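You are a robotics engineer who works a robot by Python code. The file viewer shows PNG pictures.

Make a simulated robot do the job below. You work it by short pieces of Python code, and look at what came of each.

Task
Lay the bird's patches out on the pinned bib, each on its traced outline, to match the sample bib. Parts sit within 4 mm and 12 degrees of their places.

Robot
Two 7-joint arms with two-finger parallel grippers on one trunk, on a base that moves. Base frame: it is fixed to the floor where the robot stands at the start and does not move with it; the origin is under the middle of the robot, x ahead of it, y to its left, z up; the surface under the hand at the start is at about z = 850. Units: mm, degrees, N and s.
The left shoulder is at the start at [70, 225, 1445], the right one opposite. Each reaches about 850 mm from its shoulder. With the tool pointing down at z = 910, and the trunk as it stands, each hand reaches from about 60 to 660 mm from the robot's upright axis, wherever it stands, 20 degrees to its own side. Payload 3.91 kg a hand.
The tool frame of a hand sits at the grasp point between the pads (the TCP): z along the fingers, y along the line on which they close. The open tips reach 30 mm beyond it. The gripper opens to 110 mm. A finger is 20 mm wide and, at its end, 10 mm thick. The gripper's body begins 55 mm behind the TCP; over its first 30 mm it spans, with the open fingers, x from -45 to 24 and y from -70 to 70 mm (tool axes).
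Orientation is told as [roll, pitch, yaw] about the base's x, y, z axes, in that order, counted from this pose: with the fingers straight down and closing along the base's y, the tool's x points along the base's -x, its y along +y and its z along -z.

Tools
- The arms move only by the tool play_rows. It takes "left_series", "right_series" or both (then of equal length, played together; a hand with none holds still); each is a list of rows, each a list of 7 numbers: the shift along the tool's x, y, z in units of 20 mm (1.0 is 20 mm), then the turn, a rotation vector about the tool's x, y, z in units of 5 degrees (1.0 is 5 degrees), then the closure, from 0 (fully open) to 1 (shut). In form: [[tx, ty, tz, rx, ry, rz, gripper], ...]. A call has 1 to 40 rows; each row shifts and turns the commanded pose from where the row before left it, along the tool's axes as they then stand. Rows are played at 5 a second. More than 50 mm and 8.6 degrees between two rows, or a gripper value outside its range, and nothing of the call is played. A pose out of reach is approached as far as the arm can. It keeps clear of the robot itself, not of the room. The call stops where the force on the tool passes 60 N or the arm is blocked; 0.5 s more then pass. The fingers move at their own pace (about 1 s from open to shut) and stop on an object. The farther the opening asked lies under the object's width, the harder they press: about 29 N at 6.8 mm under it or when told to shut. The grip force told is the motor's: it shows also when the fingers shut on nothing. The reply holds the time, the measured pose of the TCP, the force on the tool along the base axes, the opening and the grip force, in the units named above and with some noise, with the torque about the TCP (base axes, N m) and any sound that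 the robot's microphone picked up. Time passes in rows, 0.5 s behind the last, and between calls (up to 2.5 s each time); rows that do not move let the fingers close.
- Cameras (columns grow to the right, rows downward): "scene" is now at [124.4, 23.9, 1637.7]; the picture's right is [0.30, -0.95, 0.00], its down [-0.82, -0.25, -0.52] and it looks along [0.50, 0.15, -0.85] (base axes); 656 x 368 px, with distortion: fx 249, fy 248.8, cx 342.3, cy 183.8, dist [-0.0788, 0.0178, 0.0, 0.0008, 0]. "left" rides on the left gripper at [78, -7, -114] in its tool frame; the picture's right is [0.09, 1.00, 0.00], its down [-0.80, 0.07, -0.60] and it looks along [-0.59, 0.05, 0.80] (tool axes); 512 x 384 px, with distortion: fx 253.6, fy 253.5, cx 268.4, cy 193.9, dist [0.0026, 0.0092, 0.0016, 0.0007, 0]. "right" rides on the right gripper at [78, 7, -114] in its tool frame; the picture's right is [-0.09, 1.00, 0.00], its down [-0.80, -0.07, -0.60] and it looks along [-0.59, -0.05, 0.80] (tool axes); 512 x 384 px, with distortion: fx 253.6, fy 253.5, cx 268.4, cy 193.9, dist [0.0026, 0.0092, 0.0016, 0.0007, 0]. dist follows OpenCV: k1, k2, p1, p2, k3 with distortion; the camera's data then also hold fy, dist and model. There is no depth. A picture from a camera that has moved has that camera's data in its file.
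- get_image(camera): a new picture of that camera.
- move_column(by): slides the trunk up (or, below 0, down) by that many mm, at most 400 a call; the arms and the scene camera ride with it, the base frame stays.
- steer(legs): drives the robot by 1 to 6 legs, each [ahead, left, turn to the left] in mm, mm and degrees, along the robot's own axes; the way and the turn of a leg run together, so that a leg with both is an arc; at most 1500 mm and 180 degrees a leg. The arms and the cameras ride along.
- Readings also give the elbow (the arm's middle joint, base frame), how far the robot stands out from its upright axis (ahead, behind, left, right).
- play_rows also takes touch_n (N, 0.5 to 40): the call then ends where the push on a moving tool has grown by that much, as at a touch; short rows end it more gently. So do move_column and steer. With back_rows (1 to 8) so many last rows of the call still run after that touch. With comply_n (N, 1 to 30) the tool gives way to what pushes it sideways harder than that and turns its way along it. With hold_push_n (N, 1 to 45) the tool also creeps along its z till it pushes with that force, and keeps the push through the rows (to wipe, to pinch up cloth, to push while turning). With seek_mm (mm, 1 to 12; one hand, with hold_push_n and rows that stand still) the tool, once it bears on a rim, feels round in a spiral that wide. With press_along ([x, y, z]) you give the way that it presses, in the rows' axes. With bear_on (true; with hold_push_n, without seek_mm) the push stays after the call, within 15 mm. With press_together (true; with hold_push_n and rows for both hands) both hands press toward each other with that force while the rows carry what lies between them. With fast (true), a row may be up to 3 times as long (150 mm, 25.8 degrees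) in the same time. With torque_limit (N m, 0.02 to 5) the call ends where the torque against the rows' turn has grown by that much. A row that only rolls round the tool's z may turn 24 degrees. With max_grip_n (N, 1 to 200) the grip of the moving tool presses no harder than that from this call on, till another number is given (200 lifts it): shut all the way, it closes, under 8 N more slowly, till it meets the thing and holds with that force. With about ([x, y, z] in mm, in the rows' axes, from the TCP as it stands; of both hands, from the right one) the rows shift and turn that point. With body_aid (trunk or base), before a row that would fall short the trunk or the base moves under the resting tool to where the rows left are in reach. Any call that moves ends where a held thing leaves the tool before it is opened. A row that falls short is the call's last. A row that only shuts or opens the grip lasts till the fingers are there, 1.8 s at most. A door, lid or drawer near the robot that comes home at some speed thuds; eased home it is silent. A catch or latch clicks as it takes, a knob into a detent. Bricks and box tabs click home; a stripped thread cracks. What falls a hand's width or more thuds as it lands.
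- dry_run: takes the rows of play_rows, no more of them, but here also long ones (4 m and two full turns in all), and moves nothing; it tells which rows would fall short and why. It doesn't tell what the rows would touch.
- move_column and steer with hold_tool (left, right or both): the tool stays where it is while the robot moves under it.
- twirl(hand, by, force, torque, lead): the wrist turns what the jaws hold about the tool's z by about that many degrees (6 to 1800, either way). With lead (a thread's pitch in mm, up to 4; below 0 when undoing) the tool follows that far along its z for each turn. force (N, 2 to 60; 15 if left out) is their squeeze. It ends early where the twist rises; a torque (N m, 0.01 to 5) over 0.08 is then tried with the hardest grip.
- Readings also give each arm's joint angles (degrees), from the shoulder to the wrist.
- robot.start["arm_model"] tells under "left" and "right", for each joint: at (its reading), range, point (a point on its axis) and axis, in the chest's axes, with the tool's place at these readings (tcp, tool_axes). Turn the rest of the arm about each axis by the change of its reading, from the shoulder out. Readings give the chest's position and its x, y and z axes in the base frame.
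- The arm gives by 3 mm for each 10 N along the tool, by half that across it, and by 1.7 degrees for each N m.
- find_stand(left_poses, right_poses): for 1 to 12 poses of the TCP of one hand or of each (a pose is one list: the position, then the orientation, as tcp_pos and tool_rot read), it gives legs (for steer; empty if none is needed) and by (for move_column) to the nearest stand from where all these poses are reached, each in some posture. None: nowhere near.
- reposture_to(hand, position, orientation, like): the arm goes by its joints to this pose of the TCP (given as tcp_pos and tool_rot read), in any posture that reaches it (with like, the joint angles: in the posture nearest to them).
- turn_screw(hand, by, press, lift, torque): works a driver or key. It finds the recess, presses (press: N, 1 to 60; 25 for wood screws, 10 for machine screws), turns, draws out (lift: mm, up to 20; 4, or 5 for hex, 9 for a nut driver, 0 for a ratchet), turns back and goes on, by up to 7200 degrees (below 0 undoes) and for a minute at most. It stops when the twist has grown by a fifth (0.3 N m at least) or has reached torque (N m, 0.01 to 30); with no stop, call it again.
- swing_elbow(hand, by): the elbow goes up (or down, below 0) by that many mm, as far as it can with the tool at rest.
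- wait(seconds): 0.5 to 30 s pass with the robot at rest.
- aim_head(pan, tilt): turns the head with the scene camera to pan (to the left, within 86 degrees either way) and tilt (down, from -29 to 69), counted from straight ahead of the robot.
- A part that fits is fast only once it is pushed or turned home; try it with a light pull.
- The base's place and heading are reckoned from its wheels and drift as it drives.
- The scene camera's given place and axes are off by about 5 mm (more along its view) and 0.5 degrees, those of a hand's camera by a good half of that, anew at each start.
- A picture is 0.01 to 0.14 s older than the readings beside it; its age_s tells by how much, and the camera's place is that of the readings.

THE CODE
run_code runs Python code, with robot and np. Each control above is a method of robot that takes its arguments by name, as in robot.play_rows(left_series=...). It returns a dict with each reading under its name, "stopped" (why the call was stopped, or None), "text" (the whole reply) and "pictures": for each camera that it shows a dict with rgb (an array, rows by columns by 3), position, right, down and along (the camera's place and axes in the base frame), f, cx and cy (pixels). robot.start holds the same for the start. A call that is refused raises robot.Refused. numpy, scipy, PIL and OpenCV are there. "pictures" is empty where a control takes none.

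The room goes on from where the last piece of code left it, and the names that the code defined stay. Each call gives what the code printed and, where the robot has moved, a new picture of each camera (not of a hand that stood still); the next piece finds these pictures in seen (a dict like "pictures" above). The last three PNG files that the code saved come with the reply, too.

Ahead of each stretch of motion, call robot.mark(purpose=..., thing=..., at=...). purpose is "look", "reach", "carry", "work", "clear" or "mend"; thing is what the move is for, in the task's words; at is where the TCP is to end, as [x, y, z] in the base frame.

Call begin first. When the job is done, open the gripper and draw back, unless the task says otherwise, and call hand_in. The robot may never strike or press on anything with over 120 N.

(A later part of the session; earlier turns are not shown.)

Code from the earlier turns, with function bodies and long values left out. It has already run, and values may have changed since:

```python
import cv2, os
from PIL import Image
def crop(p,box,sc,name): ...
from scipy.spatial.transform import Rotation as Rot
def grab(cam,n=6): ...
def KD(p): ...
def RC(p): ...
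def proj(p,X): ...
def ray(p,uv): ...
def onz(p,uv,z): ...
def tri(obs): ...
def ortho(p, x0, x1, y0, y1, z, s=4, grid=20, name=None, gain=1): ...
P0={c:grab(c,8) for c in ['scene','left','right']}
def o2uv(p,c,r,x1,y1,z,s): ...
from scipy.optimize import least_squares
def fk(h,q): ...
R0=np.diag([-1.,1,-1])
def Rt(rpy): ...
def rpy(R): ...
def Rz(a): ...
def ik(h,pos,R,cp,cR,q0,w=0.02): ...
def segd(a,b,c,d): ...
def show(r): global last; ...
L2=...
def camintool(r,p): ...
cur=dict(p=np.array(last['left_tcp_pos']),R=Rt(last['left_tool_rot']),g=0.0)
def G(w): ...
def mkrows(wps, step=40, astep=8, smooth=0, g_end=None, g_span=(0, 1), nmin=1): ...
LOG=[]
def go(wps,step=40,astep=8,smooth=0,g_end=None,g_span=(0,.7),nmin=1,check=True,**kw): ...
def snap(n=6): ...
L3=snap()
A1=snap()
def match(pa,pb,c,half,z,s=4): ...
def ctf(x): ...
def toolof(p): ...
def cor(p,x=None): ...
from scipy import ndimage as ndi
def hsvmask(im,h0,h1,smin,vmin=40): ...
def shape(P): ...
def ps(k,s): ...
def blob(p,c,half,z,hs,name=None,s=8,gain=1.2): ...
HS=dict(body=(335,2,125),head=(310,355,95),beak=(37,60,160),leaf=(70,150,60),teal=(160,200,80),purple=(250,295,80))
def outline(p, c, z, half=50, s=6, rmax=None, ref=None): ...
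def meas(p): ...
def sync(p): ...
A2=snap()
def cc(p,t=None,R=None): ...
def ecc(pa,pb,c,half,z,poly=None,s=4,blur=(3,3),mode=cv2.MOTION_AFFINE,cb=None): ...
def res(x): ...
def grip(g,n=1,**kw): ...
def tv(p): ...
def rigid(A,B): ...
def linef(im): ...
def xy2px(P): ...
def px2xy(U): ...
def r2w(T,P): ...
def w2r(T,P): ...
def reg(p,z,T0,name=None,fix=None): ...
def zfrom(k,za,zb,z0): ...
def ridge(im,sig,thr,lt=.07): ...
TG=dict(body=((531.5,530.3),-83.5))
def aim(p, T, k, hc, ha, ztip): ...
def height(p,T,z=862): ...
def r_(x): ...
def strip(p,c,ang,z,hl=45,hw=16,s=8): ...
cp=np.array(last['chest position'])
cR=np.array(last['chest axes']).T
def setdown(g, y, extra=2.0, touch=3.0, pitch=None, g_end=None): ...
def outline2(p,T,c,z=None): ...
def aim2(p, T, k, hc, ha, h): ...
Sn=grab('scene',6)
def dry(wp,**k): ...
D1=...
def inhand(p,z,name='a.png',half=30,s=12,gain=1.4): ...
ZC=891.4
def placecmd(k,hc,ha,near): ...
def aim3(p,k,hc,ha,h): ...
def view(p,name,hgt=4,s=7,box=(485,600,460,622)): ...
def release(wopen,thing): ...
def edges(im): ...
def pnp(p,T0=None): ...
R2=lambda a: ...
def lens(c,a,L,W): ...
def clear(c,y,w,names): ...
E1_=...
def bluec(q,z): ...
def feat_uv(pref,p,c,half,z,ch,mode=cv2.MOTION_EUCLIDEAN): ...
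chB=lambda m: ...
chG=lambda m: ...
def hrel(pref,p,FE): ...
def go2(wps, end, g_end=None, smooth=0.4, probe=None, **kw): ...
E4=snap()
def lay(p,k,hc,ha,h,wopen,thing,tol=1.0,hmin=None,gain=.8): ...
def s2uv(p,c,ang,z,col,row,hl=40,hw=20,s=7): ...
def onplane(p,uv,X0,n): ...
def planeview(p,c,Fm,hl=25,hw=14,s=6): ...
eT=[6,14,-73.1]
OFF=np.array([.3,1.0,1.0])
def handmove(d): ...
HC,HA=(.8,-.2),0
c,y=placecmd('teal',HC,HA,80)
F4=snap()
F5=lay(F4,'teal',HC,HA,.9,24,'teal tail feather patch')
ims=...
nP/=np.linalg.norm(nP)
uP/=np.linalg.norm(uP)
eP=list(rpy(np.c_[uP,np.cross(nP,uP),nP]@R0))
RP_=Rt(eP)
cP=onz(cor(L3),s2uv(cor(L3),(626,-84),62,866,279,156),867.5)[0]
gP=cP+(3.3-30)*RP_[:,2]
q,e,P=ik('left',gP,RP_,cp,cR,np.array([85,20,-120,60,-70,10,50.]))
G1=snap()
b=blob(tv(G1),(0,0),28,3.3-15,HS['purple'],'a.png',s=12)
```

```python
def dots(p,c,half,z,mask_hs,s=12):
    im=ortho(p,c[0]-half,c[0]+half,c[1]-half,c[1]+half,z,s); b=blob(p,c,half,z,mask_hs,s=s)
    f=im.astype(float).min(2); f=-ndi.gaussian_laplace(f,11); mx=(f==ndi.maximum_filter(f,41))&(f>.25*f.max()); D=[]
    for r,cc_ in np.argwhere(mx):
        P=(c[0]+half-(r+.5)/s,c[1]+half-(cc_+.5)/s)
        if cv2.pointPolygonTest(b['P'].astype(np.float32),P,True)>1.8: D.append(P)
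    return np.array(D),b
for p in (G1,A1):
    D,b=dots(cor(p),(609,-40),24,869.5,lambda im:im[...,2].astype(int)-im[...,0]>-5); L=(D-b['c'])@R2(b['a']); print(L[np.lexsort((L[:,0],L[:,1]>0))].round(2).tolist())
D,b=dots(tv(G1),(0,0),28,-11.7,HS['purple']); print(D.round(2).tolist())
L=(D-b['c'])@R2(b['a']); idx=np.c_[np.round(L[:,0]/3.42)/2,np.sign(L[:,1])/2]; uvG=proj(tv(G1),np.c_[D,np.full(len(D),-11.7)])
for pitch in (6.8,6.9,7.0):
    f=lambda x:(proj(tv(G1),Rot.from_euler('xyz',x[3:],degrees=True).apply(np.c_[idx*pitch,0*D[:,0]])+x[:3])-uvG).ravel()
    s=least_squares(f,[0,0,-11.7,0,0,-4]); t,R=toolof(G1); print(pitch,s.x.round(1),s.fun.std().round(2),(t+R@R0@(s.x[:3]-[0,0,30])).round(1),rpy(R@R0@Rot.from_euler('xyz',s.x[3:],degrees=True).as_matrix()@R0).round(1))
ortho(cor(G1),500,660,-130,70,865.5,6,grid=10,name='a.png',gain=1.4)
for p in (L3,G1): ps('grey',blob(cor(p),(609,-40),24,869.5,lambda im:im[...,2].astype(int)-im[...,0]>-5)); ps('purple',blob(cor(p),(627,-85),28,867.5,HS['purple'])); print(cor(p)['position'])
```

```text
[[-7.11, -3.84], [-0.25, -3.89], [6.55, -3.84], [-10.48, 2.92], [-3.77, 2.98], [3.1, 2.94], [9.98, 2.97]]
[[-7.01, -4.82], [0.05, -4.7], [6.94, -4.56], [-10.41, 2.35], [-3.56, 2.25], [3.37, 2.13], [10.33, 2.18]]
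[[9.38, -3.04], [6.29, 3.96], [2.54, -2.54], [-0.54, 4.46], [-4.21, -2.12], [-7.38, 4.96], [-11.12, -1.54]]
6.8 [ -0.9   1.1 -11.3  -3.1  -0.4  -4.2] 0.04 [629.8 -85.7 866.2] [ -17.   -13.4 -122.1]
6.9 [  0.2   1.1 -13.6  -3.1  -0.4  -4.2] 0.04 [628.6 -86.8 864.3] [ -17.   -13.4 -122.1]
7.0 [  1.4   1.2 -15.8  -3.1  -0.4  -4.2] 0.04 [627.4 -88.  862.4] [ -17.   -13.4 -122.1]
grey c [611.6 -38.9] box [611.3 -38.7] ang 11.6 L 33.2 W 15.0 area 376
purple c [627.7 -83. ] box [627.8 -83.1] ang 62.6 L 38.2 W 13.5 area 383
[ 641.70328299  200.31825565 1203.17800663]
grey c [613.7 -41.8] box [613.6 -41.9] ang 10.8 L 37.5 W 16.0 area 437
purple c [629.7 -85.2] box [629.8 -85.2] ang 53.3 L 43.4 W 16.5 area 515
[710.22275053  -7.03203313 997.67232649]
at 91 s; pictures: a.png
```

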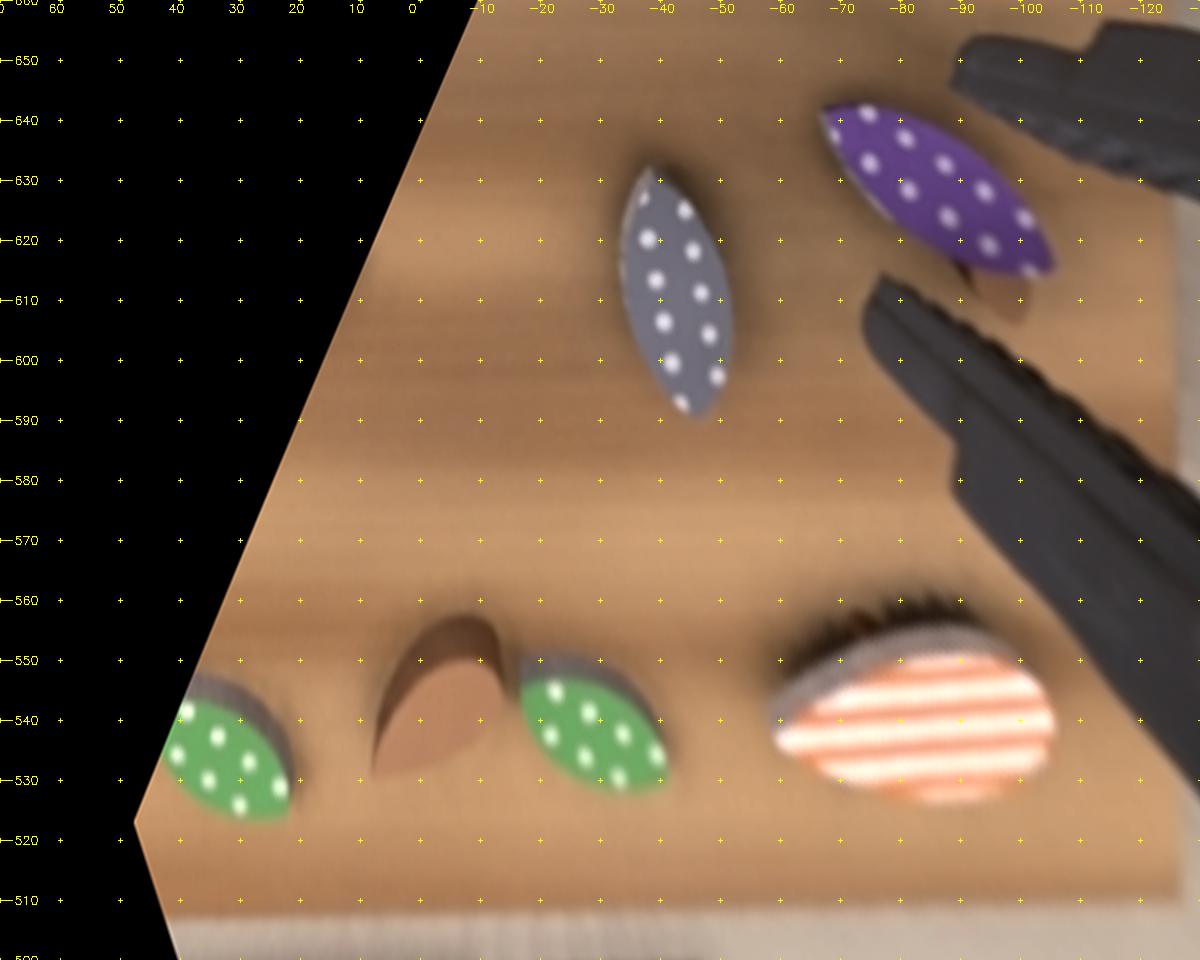

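```python
nP=(Rt([-17,-13.4,-122.1])@R0)[:,2]; cP=np.array([629.8,-85.1,867.7]); mP=cP-2*nP
eP=[-7.5,-12,-122.1]; Hh=Rt(eP)@R0; tip=mP+2.5*Hh[:,0]; tip=tip-Hh[:,2]*(tip[2]-864.3)/Hh[2,2]; gP=tip+30*Hh[:,2]
off=toolof(G1)[0]-cur['p']; print(tip,gP,off,rpy(toolof(G1)[1]))
go([(gP-off+7*Hh[:,2],eP)],step=5,astep=3,g_end=G(24),check=False)
G2=snap(); D,b=dots(tv(G2),(0,0),28,-3.2,HS['purple']); ps('p',b); print(Hh.T@(cP-tip)-[0,0,7],meas(G2)); inhand(G2,-3.2)
```

```text
[627.30226214 -87.45978148 864.3       ] [633.90557325 -84.30203156 893.39338237] [ 0.68976028 -1.03482365 -0.20153038] [ -14.77336523  -11.94954282 -118.02536975]
t 92.2 stop None pos [634.1, -80.3, 900.6] rot [-7.9, -11.7, -122.0] F [0.4, -0.6, 0.0] w 24.3 gf 0.0 q [85.8, 30.4, -117.3, 66.8, -59.3, 21.5, 40.3] el [552.8, 167.8, 1295.1] chest [76.6, 49.2, 1324.8]
  >> left joints allow a turn about the tool's z of: [230.0, -150.0]
   cmd [634.8 -82.5 900.4] rows 5 cam 
p c [-2.2  1.2] box [-2.3  1.2] ang -1.8 L 37.9 W 16.4 area 447
[-2.54672922  0.33016973 -2.90458533] [634.35736933 -81.56648631 900.22378492]
at 92 s; pictures: scene, left, a.png
```

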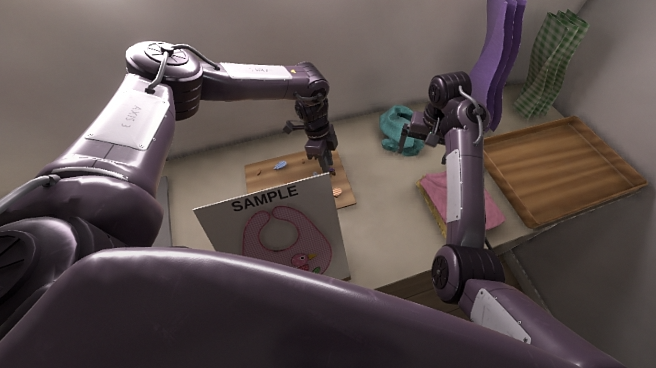

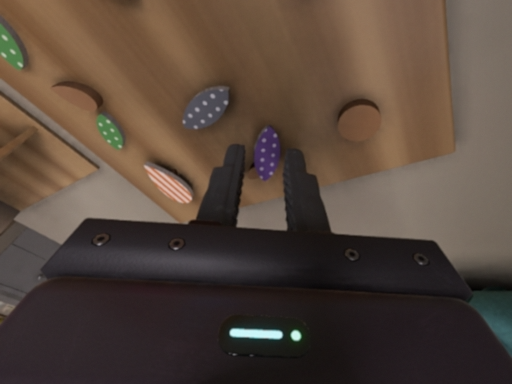

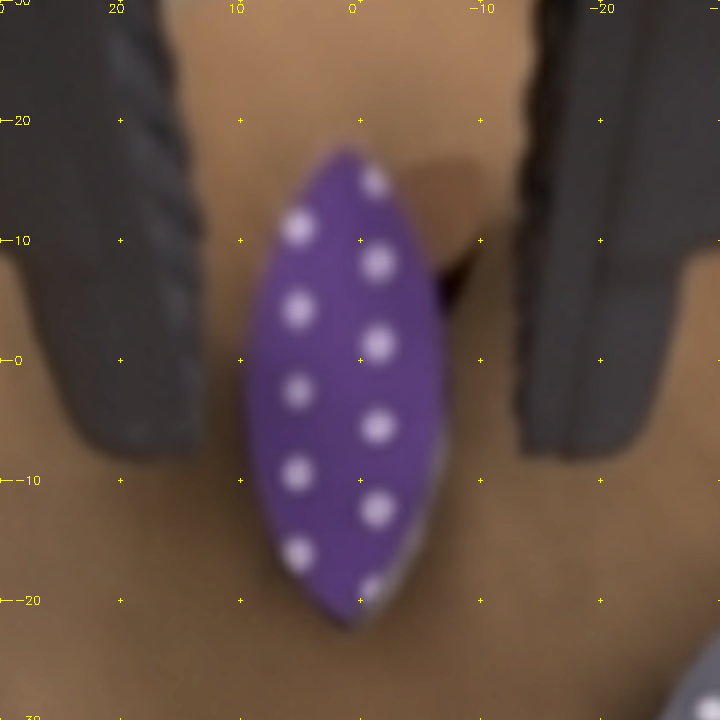

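```python
def creep(d,extra,touch=3.0):
    # d: hand-frame step to the expected touch; the last part in short rows
    d=np.array(d,float); pts=[np.zeros(3)]; a=d+[0,0,1.6]; n0=max(1,int(np.ceil(np.linalg.norm(a)/4)))
    pts+=[a*(i+1)/n0 for i in range(n0)]; pts+=[a-[0,0,.8*(i+1)] for i in range(int(round((1.6+extra)/.8)))]
    rows=[[*map(float,R0@(pts[i+1]-pts[i])/20),0,0,0,cur['g']] for i in range(len(pts)-1)]
    z0=(np.array(last['left_tcp_pos'])[2]+toolof(LOG[-1])[0][2])/2
    r=robot.play_rows(left_series=rows,touch_n=touch); show(r); p=snap(); e=pts[-1]
    if r['stopped']: e=np.r_[d[:2],(meas(p)[2]-z0)/abs(cur['R'][2,2])]
    cur['p']=handmove(e); p['cmd']=cur['p'].copy(); print('rows',n0,len(rows),'went',e.round(1),'meas',meas(p).round(1)); return p
G3=creep([.2,.9,-7],.8)
grip(1.0,max_grip_n=6); G4=snap(); inhand(G4,4)
def dotpose(p,z,hs,c=(0,0),pitch=6.8):
    D,b=dots(tv(p),c,26,z,hs); L=(D-b['c'])@R2(b['a']); idx=np.c_[np.round(L[:,0]/(pitch/2))/2,np.sign(L[:,1])/2]; uv=proj(tv(p),np.c_[D,np.full(len(D),z)])
    s=least_squares(lambda x:(proj(tv(p),Rot.from_euler('xyz',x[3:],degrees=True).apply(np.c_[idx*pitch,0*D[:,0]])+x[:3])-uv).ravel(),[0,0,z,0,0,b['a']]); print(len(D),s.x.round(1),s.fun.std().round(2)); ps('',b); return s.x
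dotpose(G3,4,HS['purple']);dotpose(G4,4,HS['purple'])
```

```text
t 93.4 stop None pos [634.2, -83.0, 894.0] rot [-7.8, -11.8, -122.2] F [0.8, 0.4, -0.1] w 24.3 gf 0.0 q [84.9, 29.7, -117.5, 65.6, -58.7, 21.6, 40.1] el [549.2, 164.1, 1291.4] chest [76.6, 49.2, 1324.8]
  >> left joints allow a turn about the tool's z of: [230.0, -150.0]
rows 2 5 went [ 0.2  0.9 -7.8] meas [634.6 -83.3 893.9]
t 95.4 stop None pos [634.2, -84.3, 893.7] rot [-7.8, -12.0, -122.2] F [0.3, 0.7, 0.1] w 16.7 gf 6.0 q [84.7, 29.7, -117.3, 65.4, -58.6, 21.7, 39.9] el [548.9, 163.4, 1291.5] chest [76.6, 49.1, 1324.8]
  >> left joints allow a turn about the tool's z of: [230.0, -150.0]
7 [-1.6  0.3  1.8 -9.  -1.9  0.1] 0.04
 c [-2.6 -0.3] box [-2.7 -0.4] ang -1.8 L 37.7 W 16.4 area 445
7 [-2.6  0.1  4.   6.2 -2.4  3.9] 0.03
 c [-2.6 -0.2] box [-2.6 -0.1] ang 4.6 L 38.3 W 16.8 area 468
at 95 s; pictures: scene, left, a.png
```

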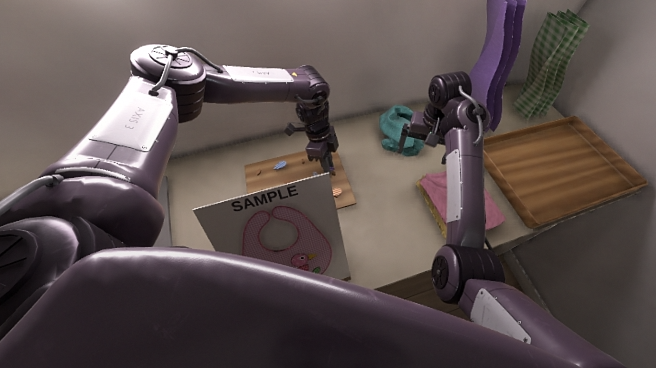

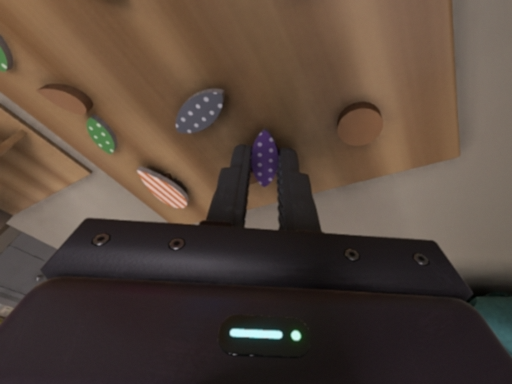

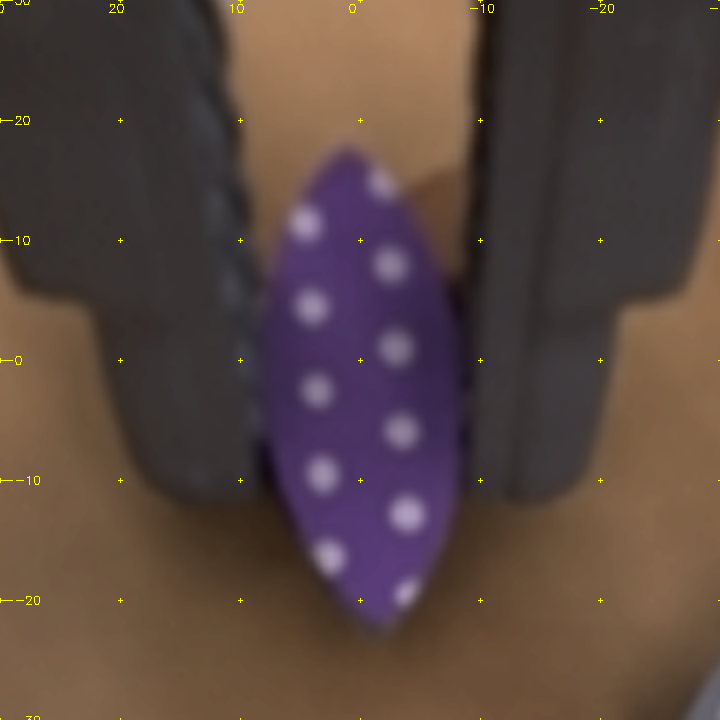

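```python
TG['purple']=((568.9,578.3),28.3); HC,HA=(-2.6,.2),3.9
c,y=placecmd('purple',HC,HA,30)
robot.mark(purpose='carry',thing='purple tail feather patch',at=[float(c[0]),float(c[1]),897])
go([(cur['p']+[2,1,30],[-5,-8,-122.1])],step=12,check=False)
G5=snap(); x=dotpose(G5,4,HS['purple'])
if last['left_grip_width']>15.5 and abs(x[3])<10 and abs(x[4])<8 and x[2]>1:
    HC,HA=tuple(x[:2]),x[5]; c,y=placecmd('purple',HC,HA,30)
    go2([([630,30,935],[0,0,-98]),([*c,928],[0,0,y])],[*c,ZC+12])
    G6=snap(); inhand(G6,4,'b.png'); aim3(G6,'purple',HC,HA,5); view(G6,'a.png',16); dotpose(G6,4,(255,290,100))
```

```text
t 96.8 stop None pos [636.5, -82.1, 925.4] rot [-5.1, -7.8, -122.3] F [0.3, -0.7, -0.3] w 16.7 gf 5.9 q [90.1, 31.3, -118.6, 72.7, -60.6, 17.2, 44.8] el [550.5, 171.0, 1315.5] chest [76.6, 49.1, 1325.1]
  >> left joints allow a turn about the tool's z of: [230.0, -140.0]
   cmd [635.7 -83.  922.7] rows 4 cam 
7 [-2.7  0.1  4.3  6.8 -2.2  4. ] 0.05
 c [-2.3 -0.2] box [-2.2 -0.2] ang 5.1 L 38.1 W 17.0 area 449
t 102.0 stop None pos [562.4, 588.8, 905.1] rot [0.4, -0.3, 25.2] F [-0.8, 0.0, -0.5] w 16.7 gf 6.2 q [99.4, 115.1, -125.1, 66.7, -63.5, 6.0, 103.2] el [315.5, 492.4, 1295.0] chest [75.4, 52.3, 1324.9]
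  >> left joints allow a turn about the tool's z of: [310.0, -80.0]
cmd [562.1 588.1 903.4] 25
pnp tip [571.98 580.63  12.49] [-0.28 -0.69 24.14] n 1235 615 rms 0.16
delta [-0.56 -1.34 -7.49] dyaw 0.2
2 [ -4.7  -1.1 -17.8   2.6 -39.4  86.3] 0.0
 c [-13.3  -1. ] box [-13.    0.1] ang 60.9 L 16.2 W 13.2 area 132
at 102 s; pictures: scene, left, b.png, a.png
```

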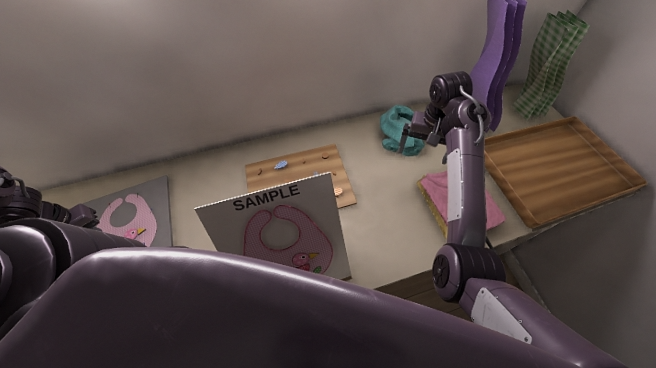

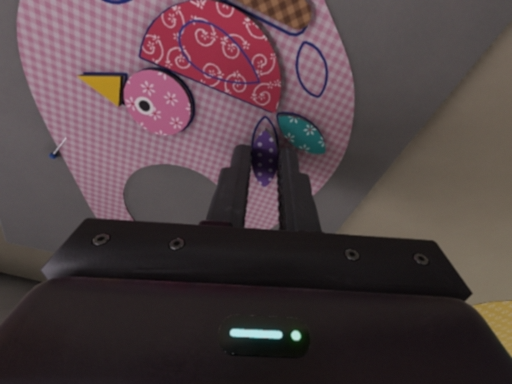

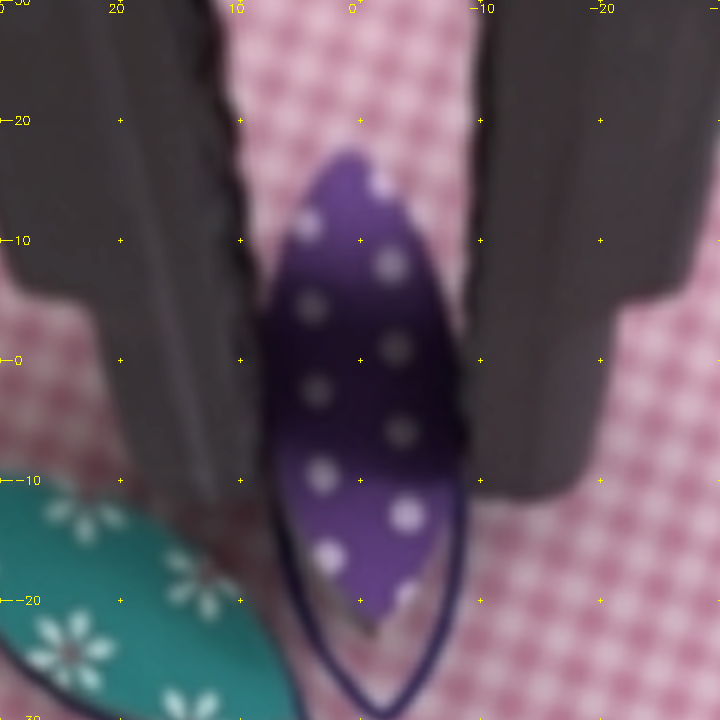

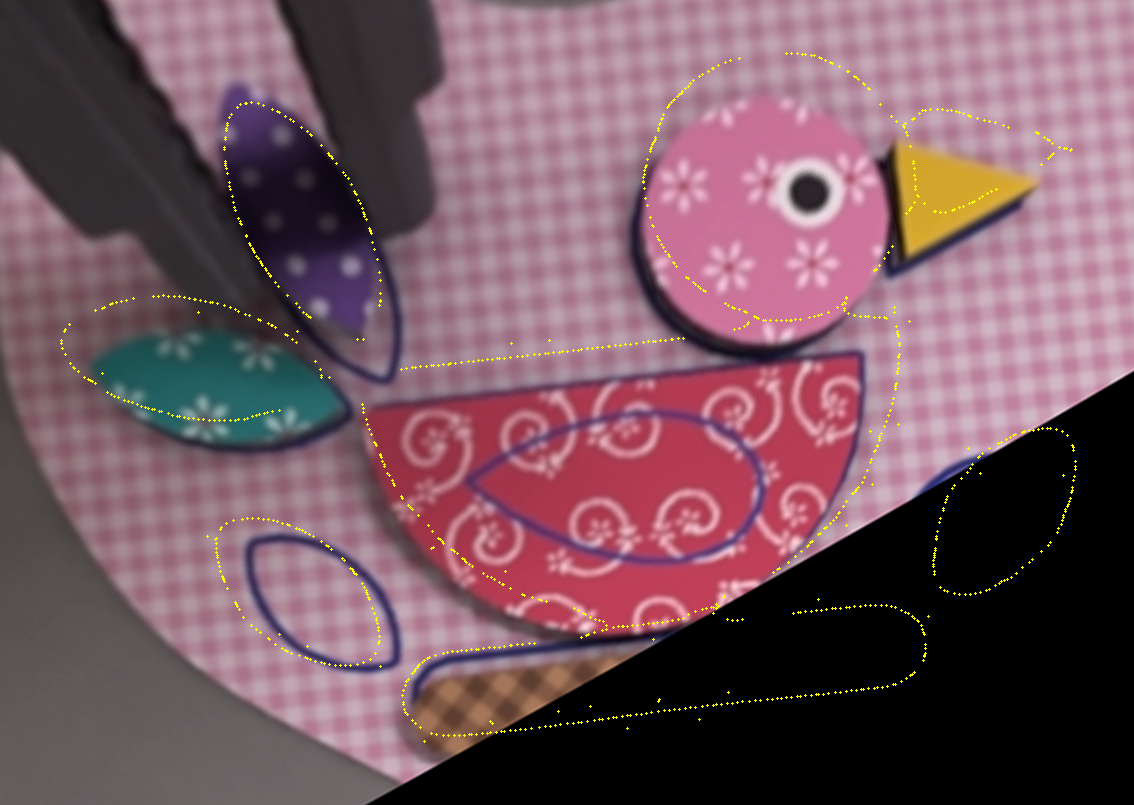

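```python
G7=lay(G6,'purple',HC,HA,4.9,23,'purple tail feather patch',hmin=4.15)
if G7: ps('purple',blob(G7['o']['cam'],(569,578),26,4,(255,290,90),s=12))
```

```text
pnp tip [571.98 580.63  12.49] [-0.28 -0.69 24.14] n 1235 615 rms 0.16
delta [-0.56 -1.34 -7.59] dyaw 0.2
t 103.0 stop None pos [562.7, 587.9, 897.8] rot [0.4, -0.2, 25.2] F [0.6, 0.0, 0.8] w 16.7 gf 6.4 q [100.2, 114.8, -127.1, 66.6, -62.2, 6.3, 103.7] el [321.1, 494.5, 1293.5] chest [75.6, 52.3, 1324.9]
  >> left joints allow a turn about the tool's z of: [310.0, -90.0]
   cmd [561.6 587.  895.8] rows 4 cam 
pnp tip [571.4  578.59   5.24] [-0.28 -0.59 24.13] n 1203 670 rms 0.17
delta [-0.02  0.71 -0.34] dyaw 0.2
t 104.2 stop None pos [562.5, 588.8, 897.9] rot [-0.2, -0.1, 25.2] F [-0.4, 0.0, 0.5] w 25.5 gf 0.0 q [100.4, 114.6, -127.5, 65.9, -62.1, 7.2, 103.3] el [318.9, 489.8, 1295.4] chest [75.3, 52.3, 1324.9]
  >> left joints allow a turn about the tool's z of: [310.0, -90.0]
t 105.2 stop None pos [561.1, 588.5, 932.1] rot [0.1, -0.2, 25.3] F [-0.6, -0.8, -0.3] w 22.2 gf 0.1 q [95.8, 117.4, -117.3, 70.1, -67.7, 4.6, 103.1] el [304.7, 497.1, 1302.7] chest [75.6, 52.4, 1324.9]
  >> left joints allow a turn about the tool's z of: [360.0, -80.0]
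   cmd [561.6 587.  930. ] rows 2 cam 
pnp tip [570.4  578.57  38.41] [-0.5  -0.64 24.19] n 1250 536 rms 0.16
purple c [568.9 578.1] box [569.3 578.3] ang 25.1 L 38.5 W 18.2 area 509
at 105 s; pictures: scene, left, a.png, b.png
```

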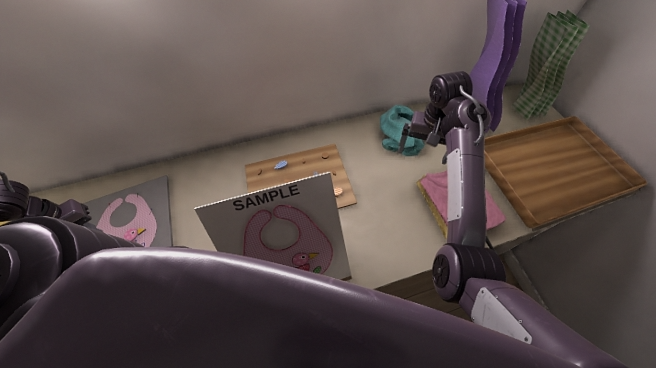

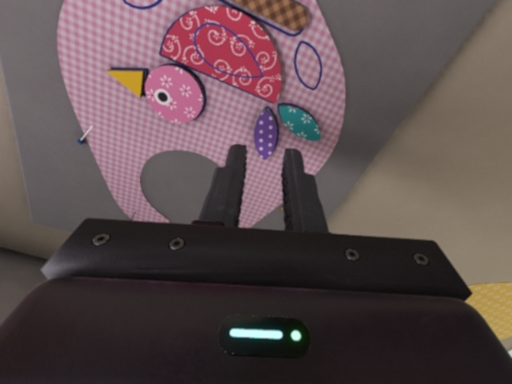

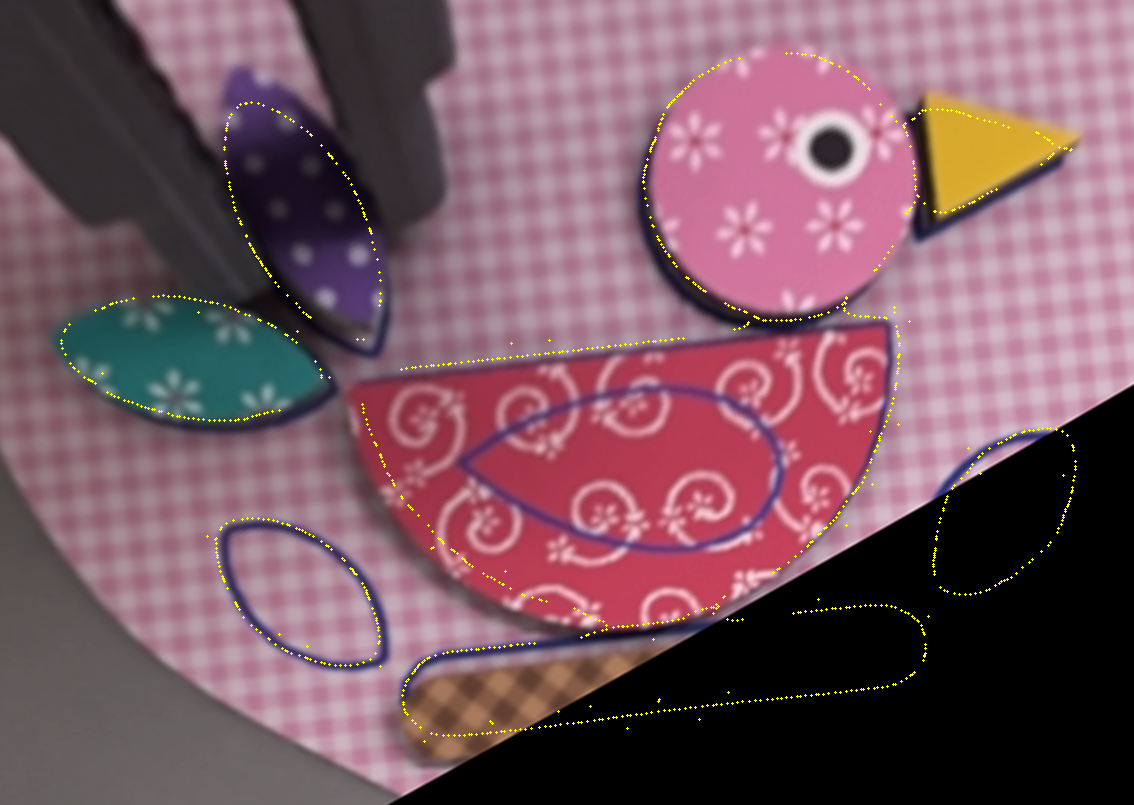

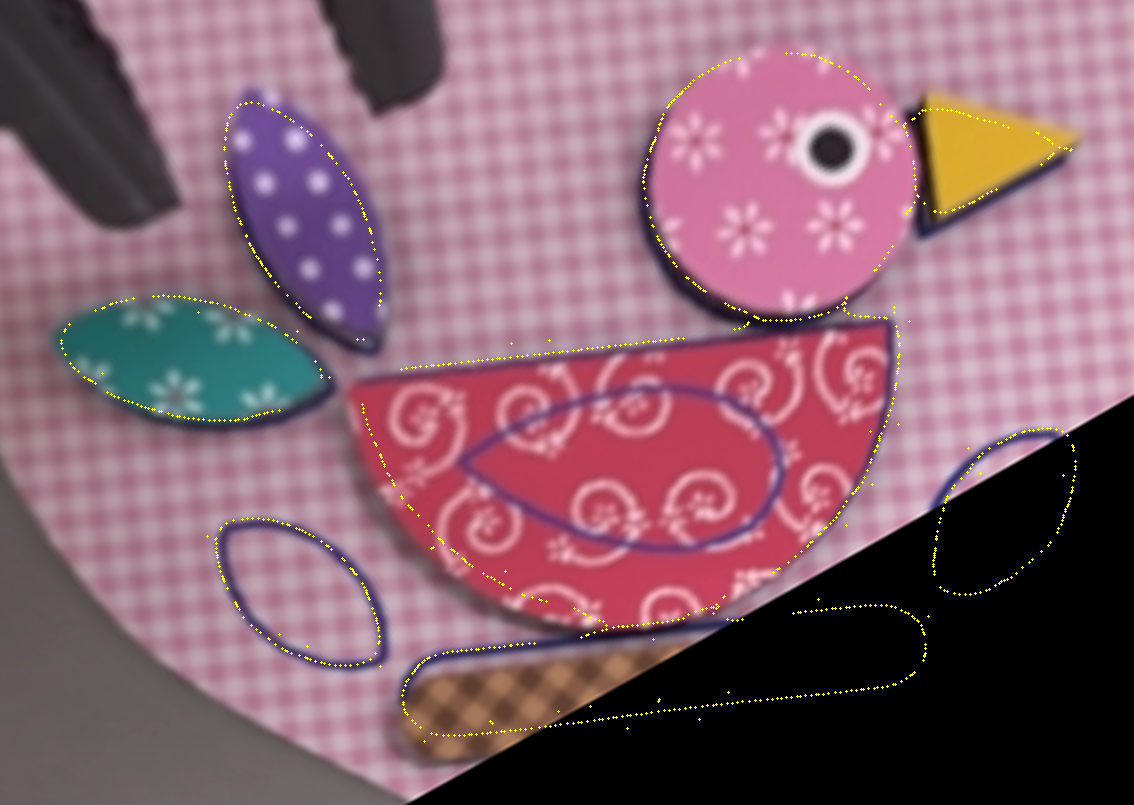

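```python
print(onplane(cor(D1),[(136,73),(60,100),(0,121)],np.array([0,157,0]),np.array([0,1,0])).round())
print(onplane(cor(L3),[(194,186),(168,222)],np.array([0,6,0]),np.array([0,1,0])).round())
for p in (L3,A1,G1,G2):
    for c in [(526,37),(531,-26)]:
        try: ps('leaf',blob(cor(p),c,22,863.3,HS['leaf']))
        except Exception as ex: print('-')
wingm=lambda im:(im.min(2).astype(int)>150)
Image.fromarray(np.clip(np.vstack([strip(cor(A2),(527,37),50,863.3,hl=25,hw=14,s=12),strip(cor(G2),(533,-28),55,863.3,hl=25,hw=14,s=12)])*1.4,0,255).astype(np.uint8)).save('a.png')
ortho(cor(G2),510,570,-120,-45,869.5,12,grid=10,name='b.png',gain=1.2)
ortho(E4['o']['cam'],512,555,500,565,4,14,grid=5,name='c.png',gain=1.6)
```

```text
[[461. 157. 859.]
 [452. 157. 914.]
 [448. 157. 939.]]
[[471.   6. 870.]
 [454.   6. 950.]]
leaf c [526.9  38.1] box [527.   38.1] ang 50.7 L 27.9 W 15.5 area 325
leaf c [531.1 -26.1] box [531.2 -26.2] ang 59.6 L 28.1 W 15.7 area 331
leaf c [526.7  37.6] box [526.7  37.5] ang 50.5 L 29.3 W 15.9 area 339
leaf c [530.9 -26.7] box [531.3 -26.9] ang 56.8 L 28.9 W 14.8 area 337
leaf c [530.   32.9] box [529.5  32.4] ang 49.7 L 25.0 W 16.0 area 307
leaf c [534.9 -29.5] box [535.1 -29.3] ang 57.3 L 28.8 W 16.2 area 335
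leaf c [530.3  29.9] box [531.2  30.7] ang 29.8 L 24.2 W 11.9 area 195
leaf c [535.3 -29.1] box [535.4 -29.1] ang 58.1 L 28.7 W 15.9 area 329
view tan 0.208 0.814
view tan 0.921 0.868
at 105 s; pictures: a.png, b.png, c.png
```

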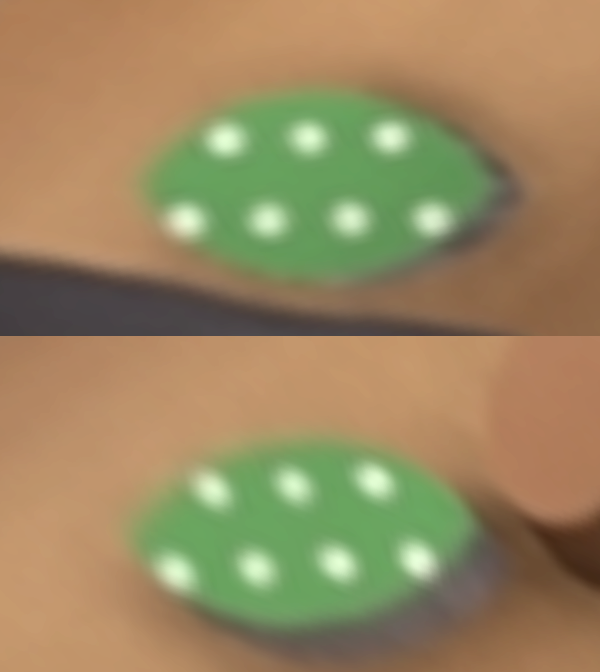

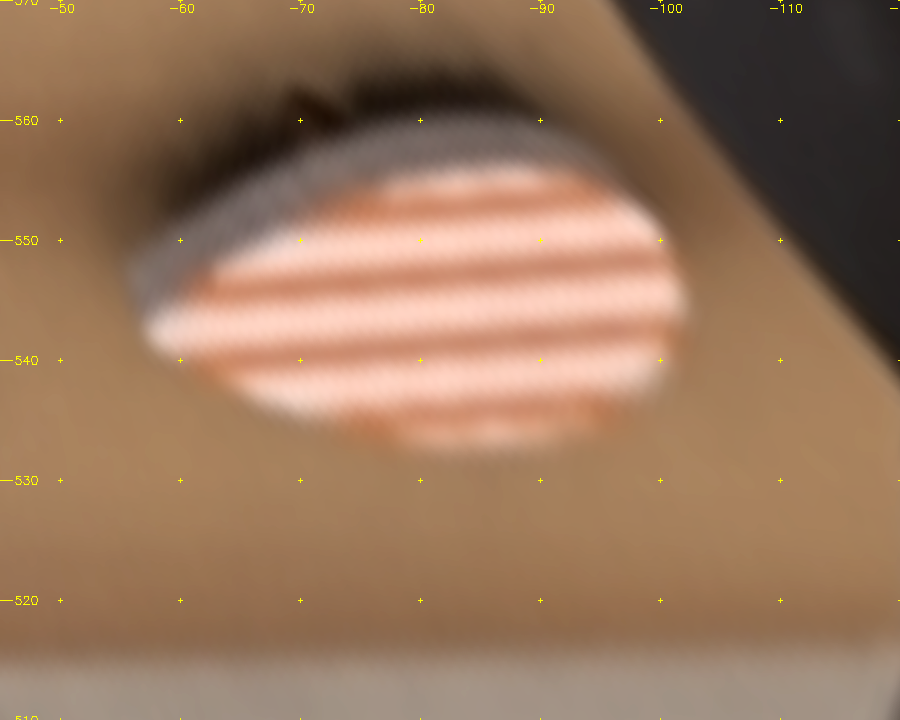

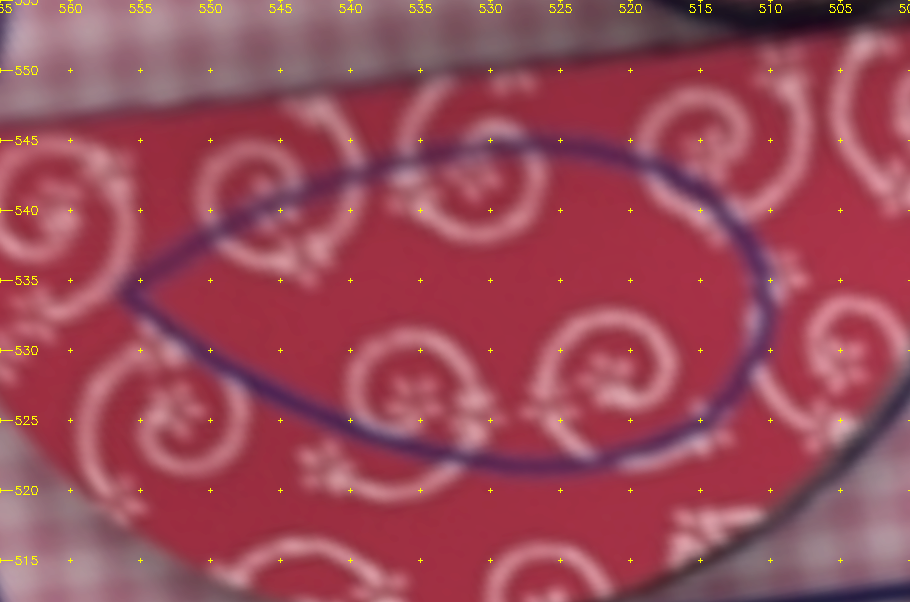

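```python
robot.mark(purpose='reach',thing='first leaf patch',at=[527,37.5,890])
go2([([590,260,932],[0,0,-65]),([565,75,928],[0,0,-120]),([528,37,920],[0,0,-129.4])],[526.6,36.8,901],g_end=G(28),probe=[([625,-90,895],[0,0,-125])])
H1=snap(); b=blob(cor(H1),(527,37),22,863,HS['leaf'],'a.png',s=12); ps('leaf',b); print(toolof(H1)[0],meas(H1)); dotpose(H1,-9,HS['leaf'])
```

```text
t 110.5 stop None pos [525.7, 37.0, 902.3] rot [-0.2, 0.3, -129.5] F [-0.4, 0.4, 0.5] w 28.3 gf 0.2 q [87.2, 54.0, -118.6, 111.5, -61.7, -12.6, 48.7] el [538.6, 288.4, 1305.3] chest [76.7, 48.7, 1322.3]
  >> left joints allow a turn about the tool's z of: [230.0, -130.0]
cmd [526.6  36.8 901. ] 25
leaf c [526.8  36.1] box [526.8  36. ] ang 51.1 L 29.2 W 15.9 area 341
[526.82814088  35.63199784 903.13467582] [526.26407044  36.31599892 902.71733791]
6 [-0.3 -0.7 -8.5 -0.1 -0.6  0.3] 0.04
 c [-0.8 -0.2] box [-0.8 -0.2] ang 0.7 L 29.0 W 15.8 area 336
at 111 s; pictures: scene, left, a.png
```

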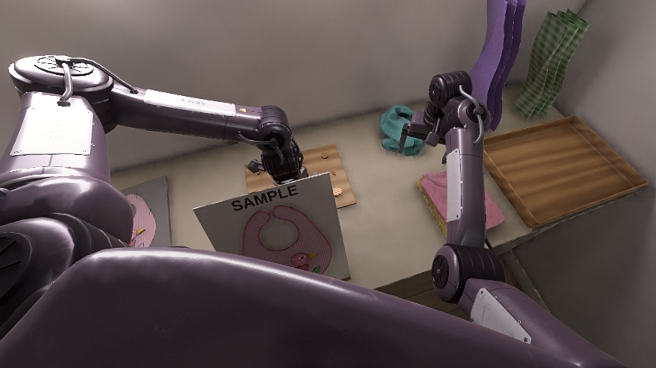

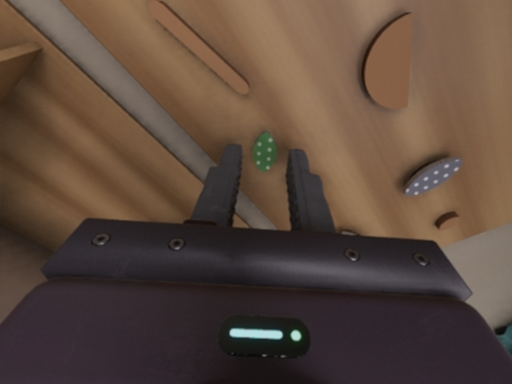

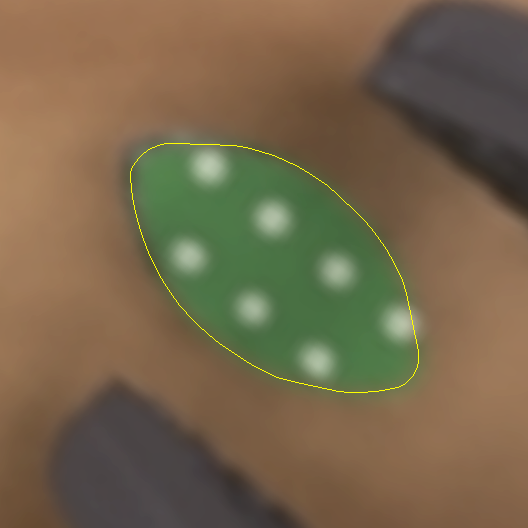

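```python
H2=creep([-.5,-.2,-12.3],0)
x=dotpose(H2,3,HS['leaf'])
if x[2]>1.5:
    grip(1.0,max_grip_n=6); H3=snap(); inhand(H3,3); x=dotpose(H3,3,HS['leaf'])
```

```text
t 112.0 stop None pos [527.0, 39.0, 888.3] rot [-0.3, 0.3, -129.5] F [0.1, -0.1, 0.6] w 28.3 gf 0.0 q [85.6, 53.4, -119.0, 109.9, -60.0, -13.3, 47.6] el [539.3, 288.6, 1297.3] chest [76.8, 48.7, 1322.3]
  >> left joints allow a turn about the tool's z of: [230.0, -130.0]
rows 3 5 went [ -0.5  -0.2 -12.3] meas [527.1  38.4 889. ]
6 [ 1.2 -0.4  3.7 -0.4 -1.  -0. ] 0.02
 c [0.8 0.1] box [0.9 0.2] ang 0.7 L 28.9 W 15.9 area 339
t 113.3 stop None pos [526.7, 39.6, 891.1] rot [-0.2, -0.1, -129.5] F [0.2, 0.3, 0.5] w 15.2 gf 8.0 q [85.6, 53.8, -118.9, 110.0, -59.9, -13.3, 47.4] el [539.0, 285.7, 1298.7] chest [76.8, 48.7, 1322.3]
  >> left joints allow a turn about the tool's z of: [230.0, -130.0]
6 [ 0.2 -0.7  5.1 -0.6  0.2  0.3] 0.04
 c [ 0.8 -0.2] box [ 0.7 -0.1] ang 0.5 L 28.9 W 15.9 area 344
at 113 s; pictures: scene, left, a.png
```

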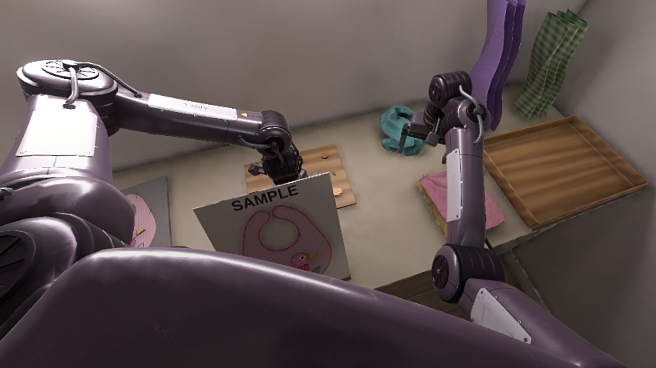

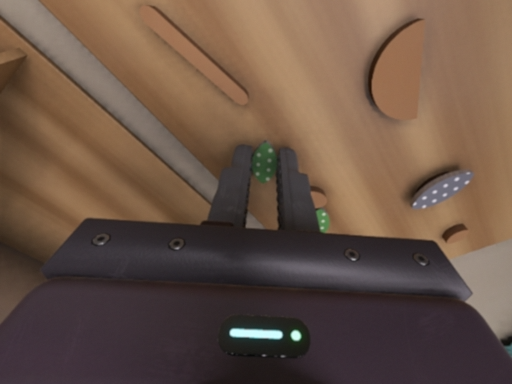

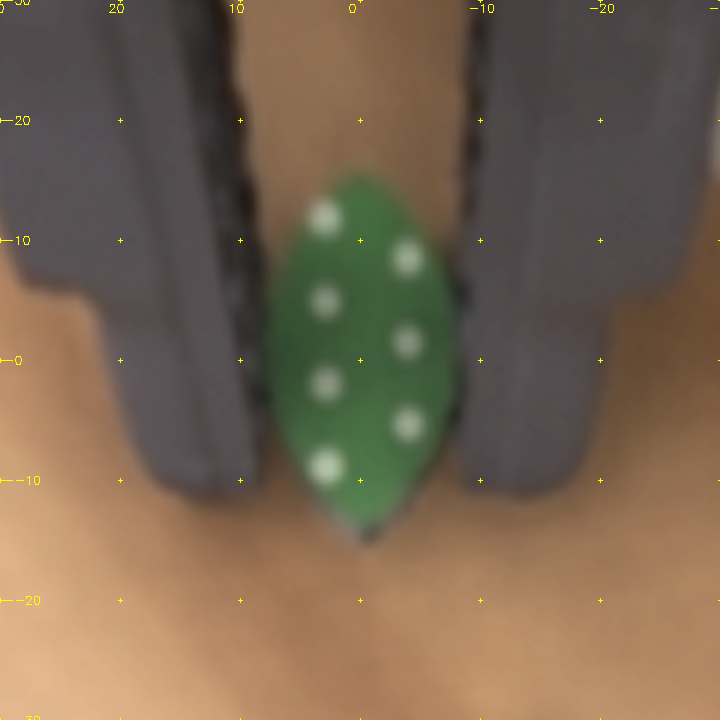

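```python
TG['leafL']=((515.3,579.4),-129.3); HC,HA=(.9,-.15),.3
c,y=placecmd('leafL',HC,HA,-130)
robot.mark(purpose='carry',thing='first leaf patch',at=[float(c[0]),float(c[1]),897])
go2([([529,37,918],[0,0,-129.4]),([570,90,930],[0,0,-129.4]),([575,260,930],[0,0,-129]),([*c,926],[0,0,y])],[*c,ZC+12],smooth=.3)
H4=snap(); inhand(H4,3,'c.png')
def same(pa,pb,z=3):
    d,e=feat_uv(tv(pa),tv(pb),(0,0),6,z,lambda m:np.log(m[...,0]+8)-ndi.gaussian_filter(np.log(m[...,0]+8),14)); print('in hand shift',d.round(2),round(e,2)); return np.linalg.norm(d)<.5 and e>.7
if same(H3,H4):
    H5=lay(H4,'leafL',HC,HA,4.9,23,'first leaf patch',hmin=4.15,tol=1.3)
    if H5: ps('leafL',blob(H5['o']['cam'],(515,579),22,4,HS['leaf'],s=12))
```

```text
t 117.7 stop None pos [508.0, 588.7, 905.2] rot [-0.2, -0.1, -128.5] F [-0.8, -0.9, 0.0] w 15.2 gf 7.7 q [87.8, 122.8, -120.9, 78.1, -58.0, 7.3, -47.9] el [274.4, 500.5, 1319.1] chest [75.3, 52.4, 1322.9]
  >> left joints allow a turn about the tool's z of: [190.0, -240.0]
cmd [506.7 587.9 903.4] 21
in hand shift [-0.  0.] 0.97
pnp tip [516.83 580.7   12.65] [  -0.3    -0.36 -129.59] n 1111 874 rms 0.16
delta [-0.83 -0.71 -7.75] dyaw -0.0
t 119.0 stop None pos [507.3, 589.1, 897.6] rot [-0.2, 0.0, -128.6] F [-0.5, -0.4, -0.5] w 15.2 gf 7.6 q [88.5, 122.4, -122.7, 77.7, -56.7, 7.4, -47.7] el [277.8, 500.3, 1315.7] chest [75.4, 52.3, 1322.9]
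  >> left joints allow a turn about the tool's z of: [160.0, -240.0]
   cmd [506.  587.4 895.6] rows 5 cam 
pnp tip [516.47 579.4    5.04] [  -0.21   -0.21 -129.61] n 977 871 rms 0.15
delta [-0.49  0.59 -0.14] dyaw 0.0
t 119.8 stop None pos [507.4, 588.8, 897.5] rot [-0.3, -0.1, -128.6] F [0.4, -0.2, 0.6] w 23.0 gf 0.1 q [88.5, 122.3, -122.7, 77.7, -56.7, 7.4, -47.7] el [277.8, 500.3, 1315.7] chest [75.4, 52.3, 1322.9]
  >> left joints allow a turn about the tool's z of: [160.0, -240.0]
t 120.7 stop None pos [508.2, 589.0, 934.0] rot [-0.3, -0.1, -128.6] F [-0.5, -0.1, -1.0] w 23.0 gf 0.2 q [86.3, 125.1, -115.1, 80.3, -62.5, 6.5, -48.8] el [264.6, 500.3, 1325.4] chest [75.7, 52.2, 1326.3]
  >> left joints allow a turn about the tool's z of: [200.0, -230.0]
   cmd [506.  587.4 930. ] rows 2 cam 
pnp tip [516.3  580.06  39.86] [  -0.32   -0.41 -129.68] n 1216 983 rms 0.15
leafL c [515.3 578.7] box [515.2 578.7] ang 51.5 L 28.8 W 15.4 area 317
at 121 s; pictures: scene, left, c.png, a.png, b.png
```

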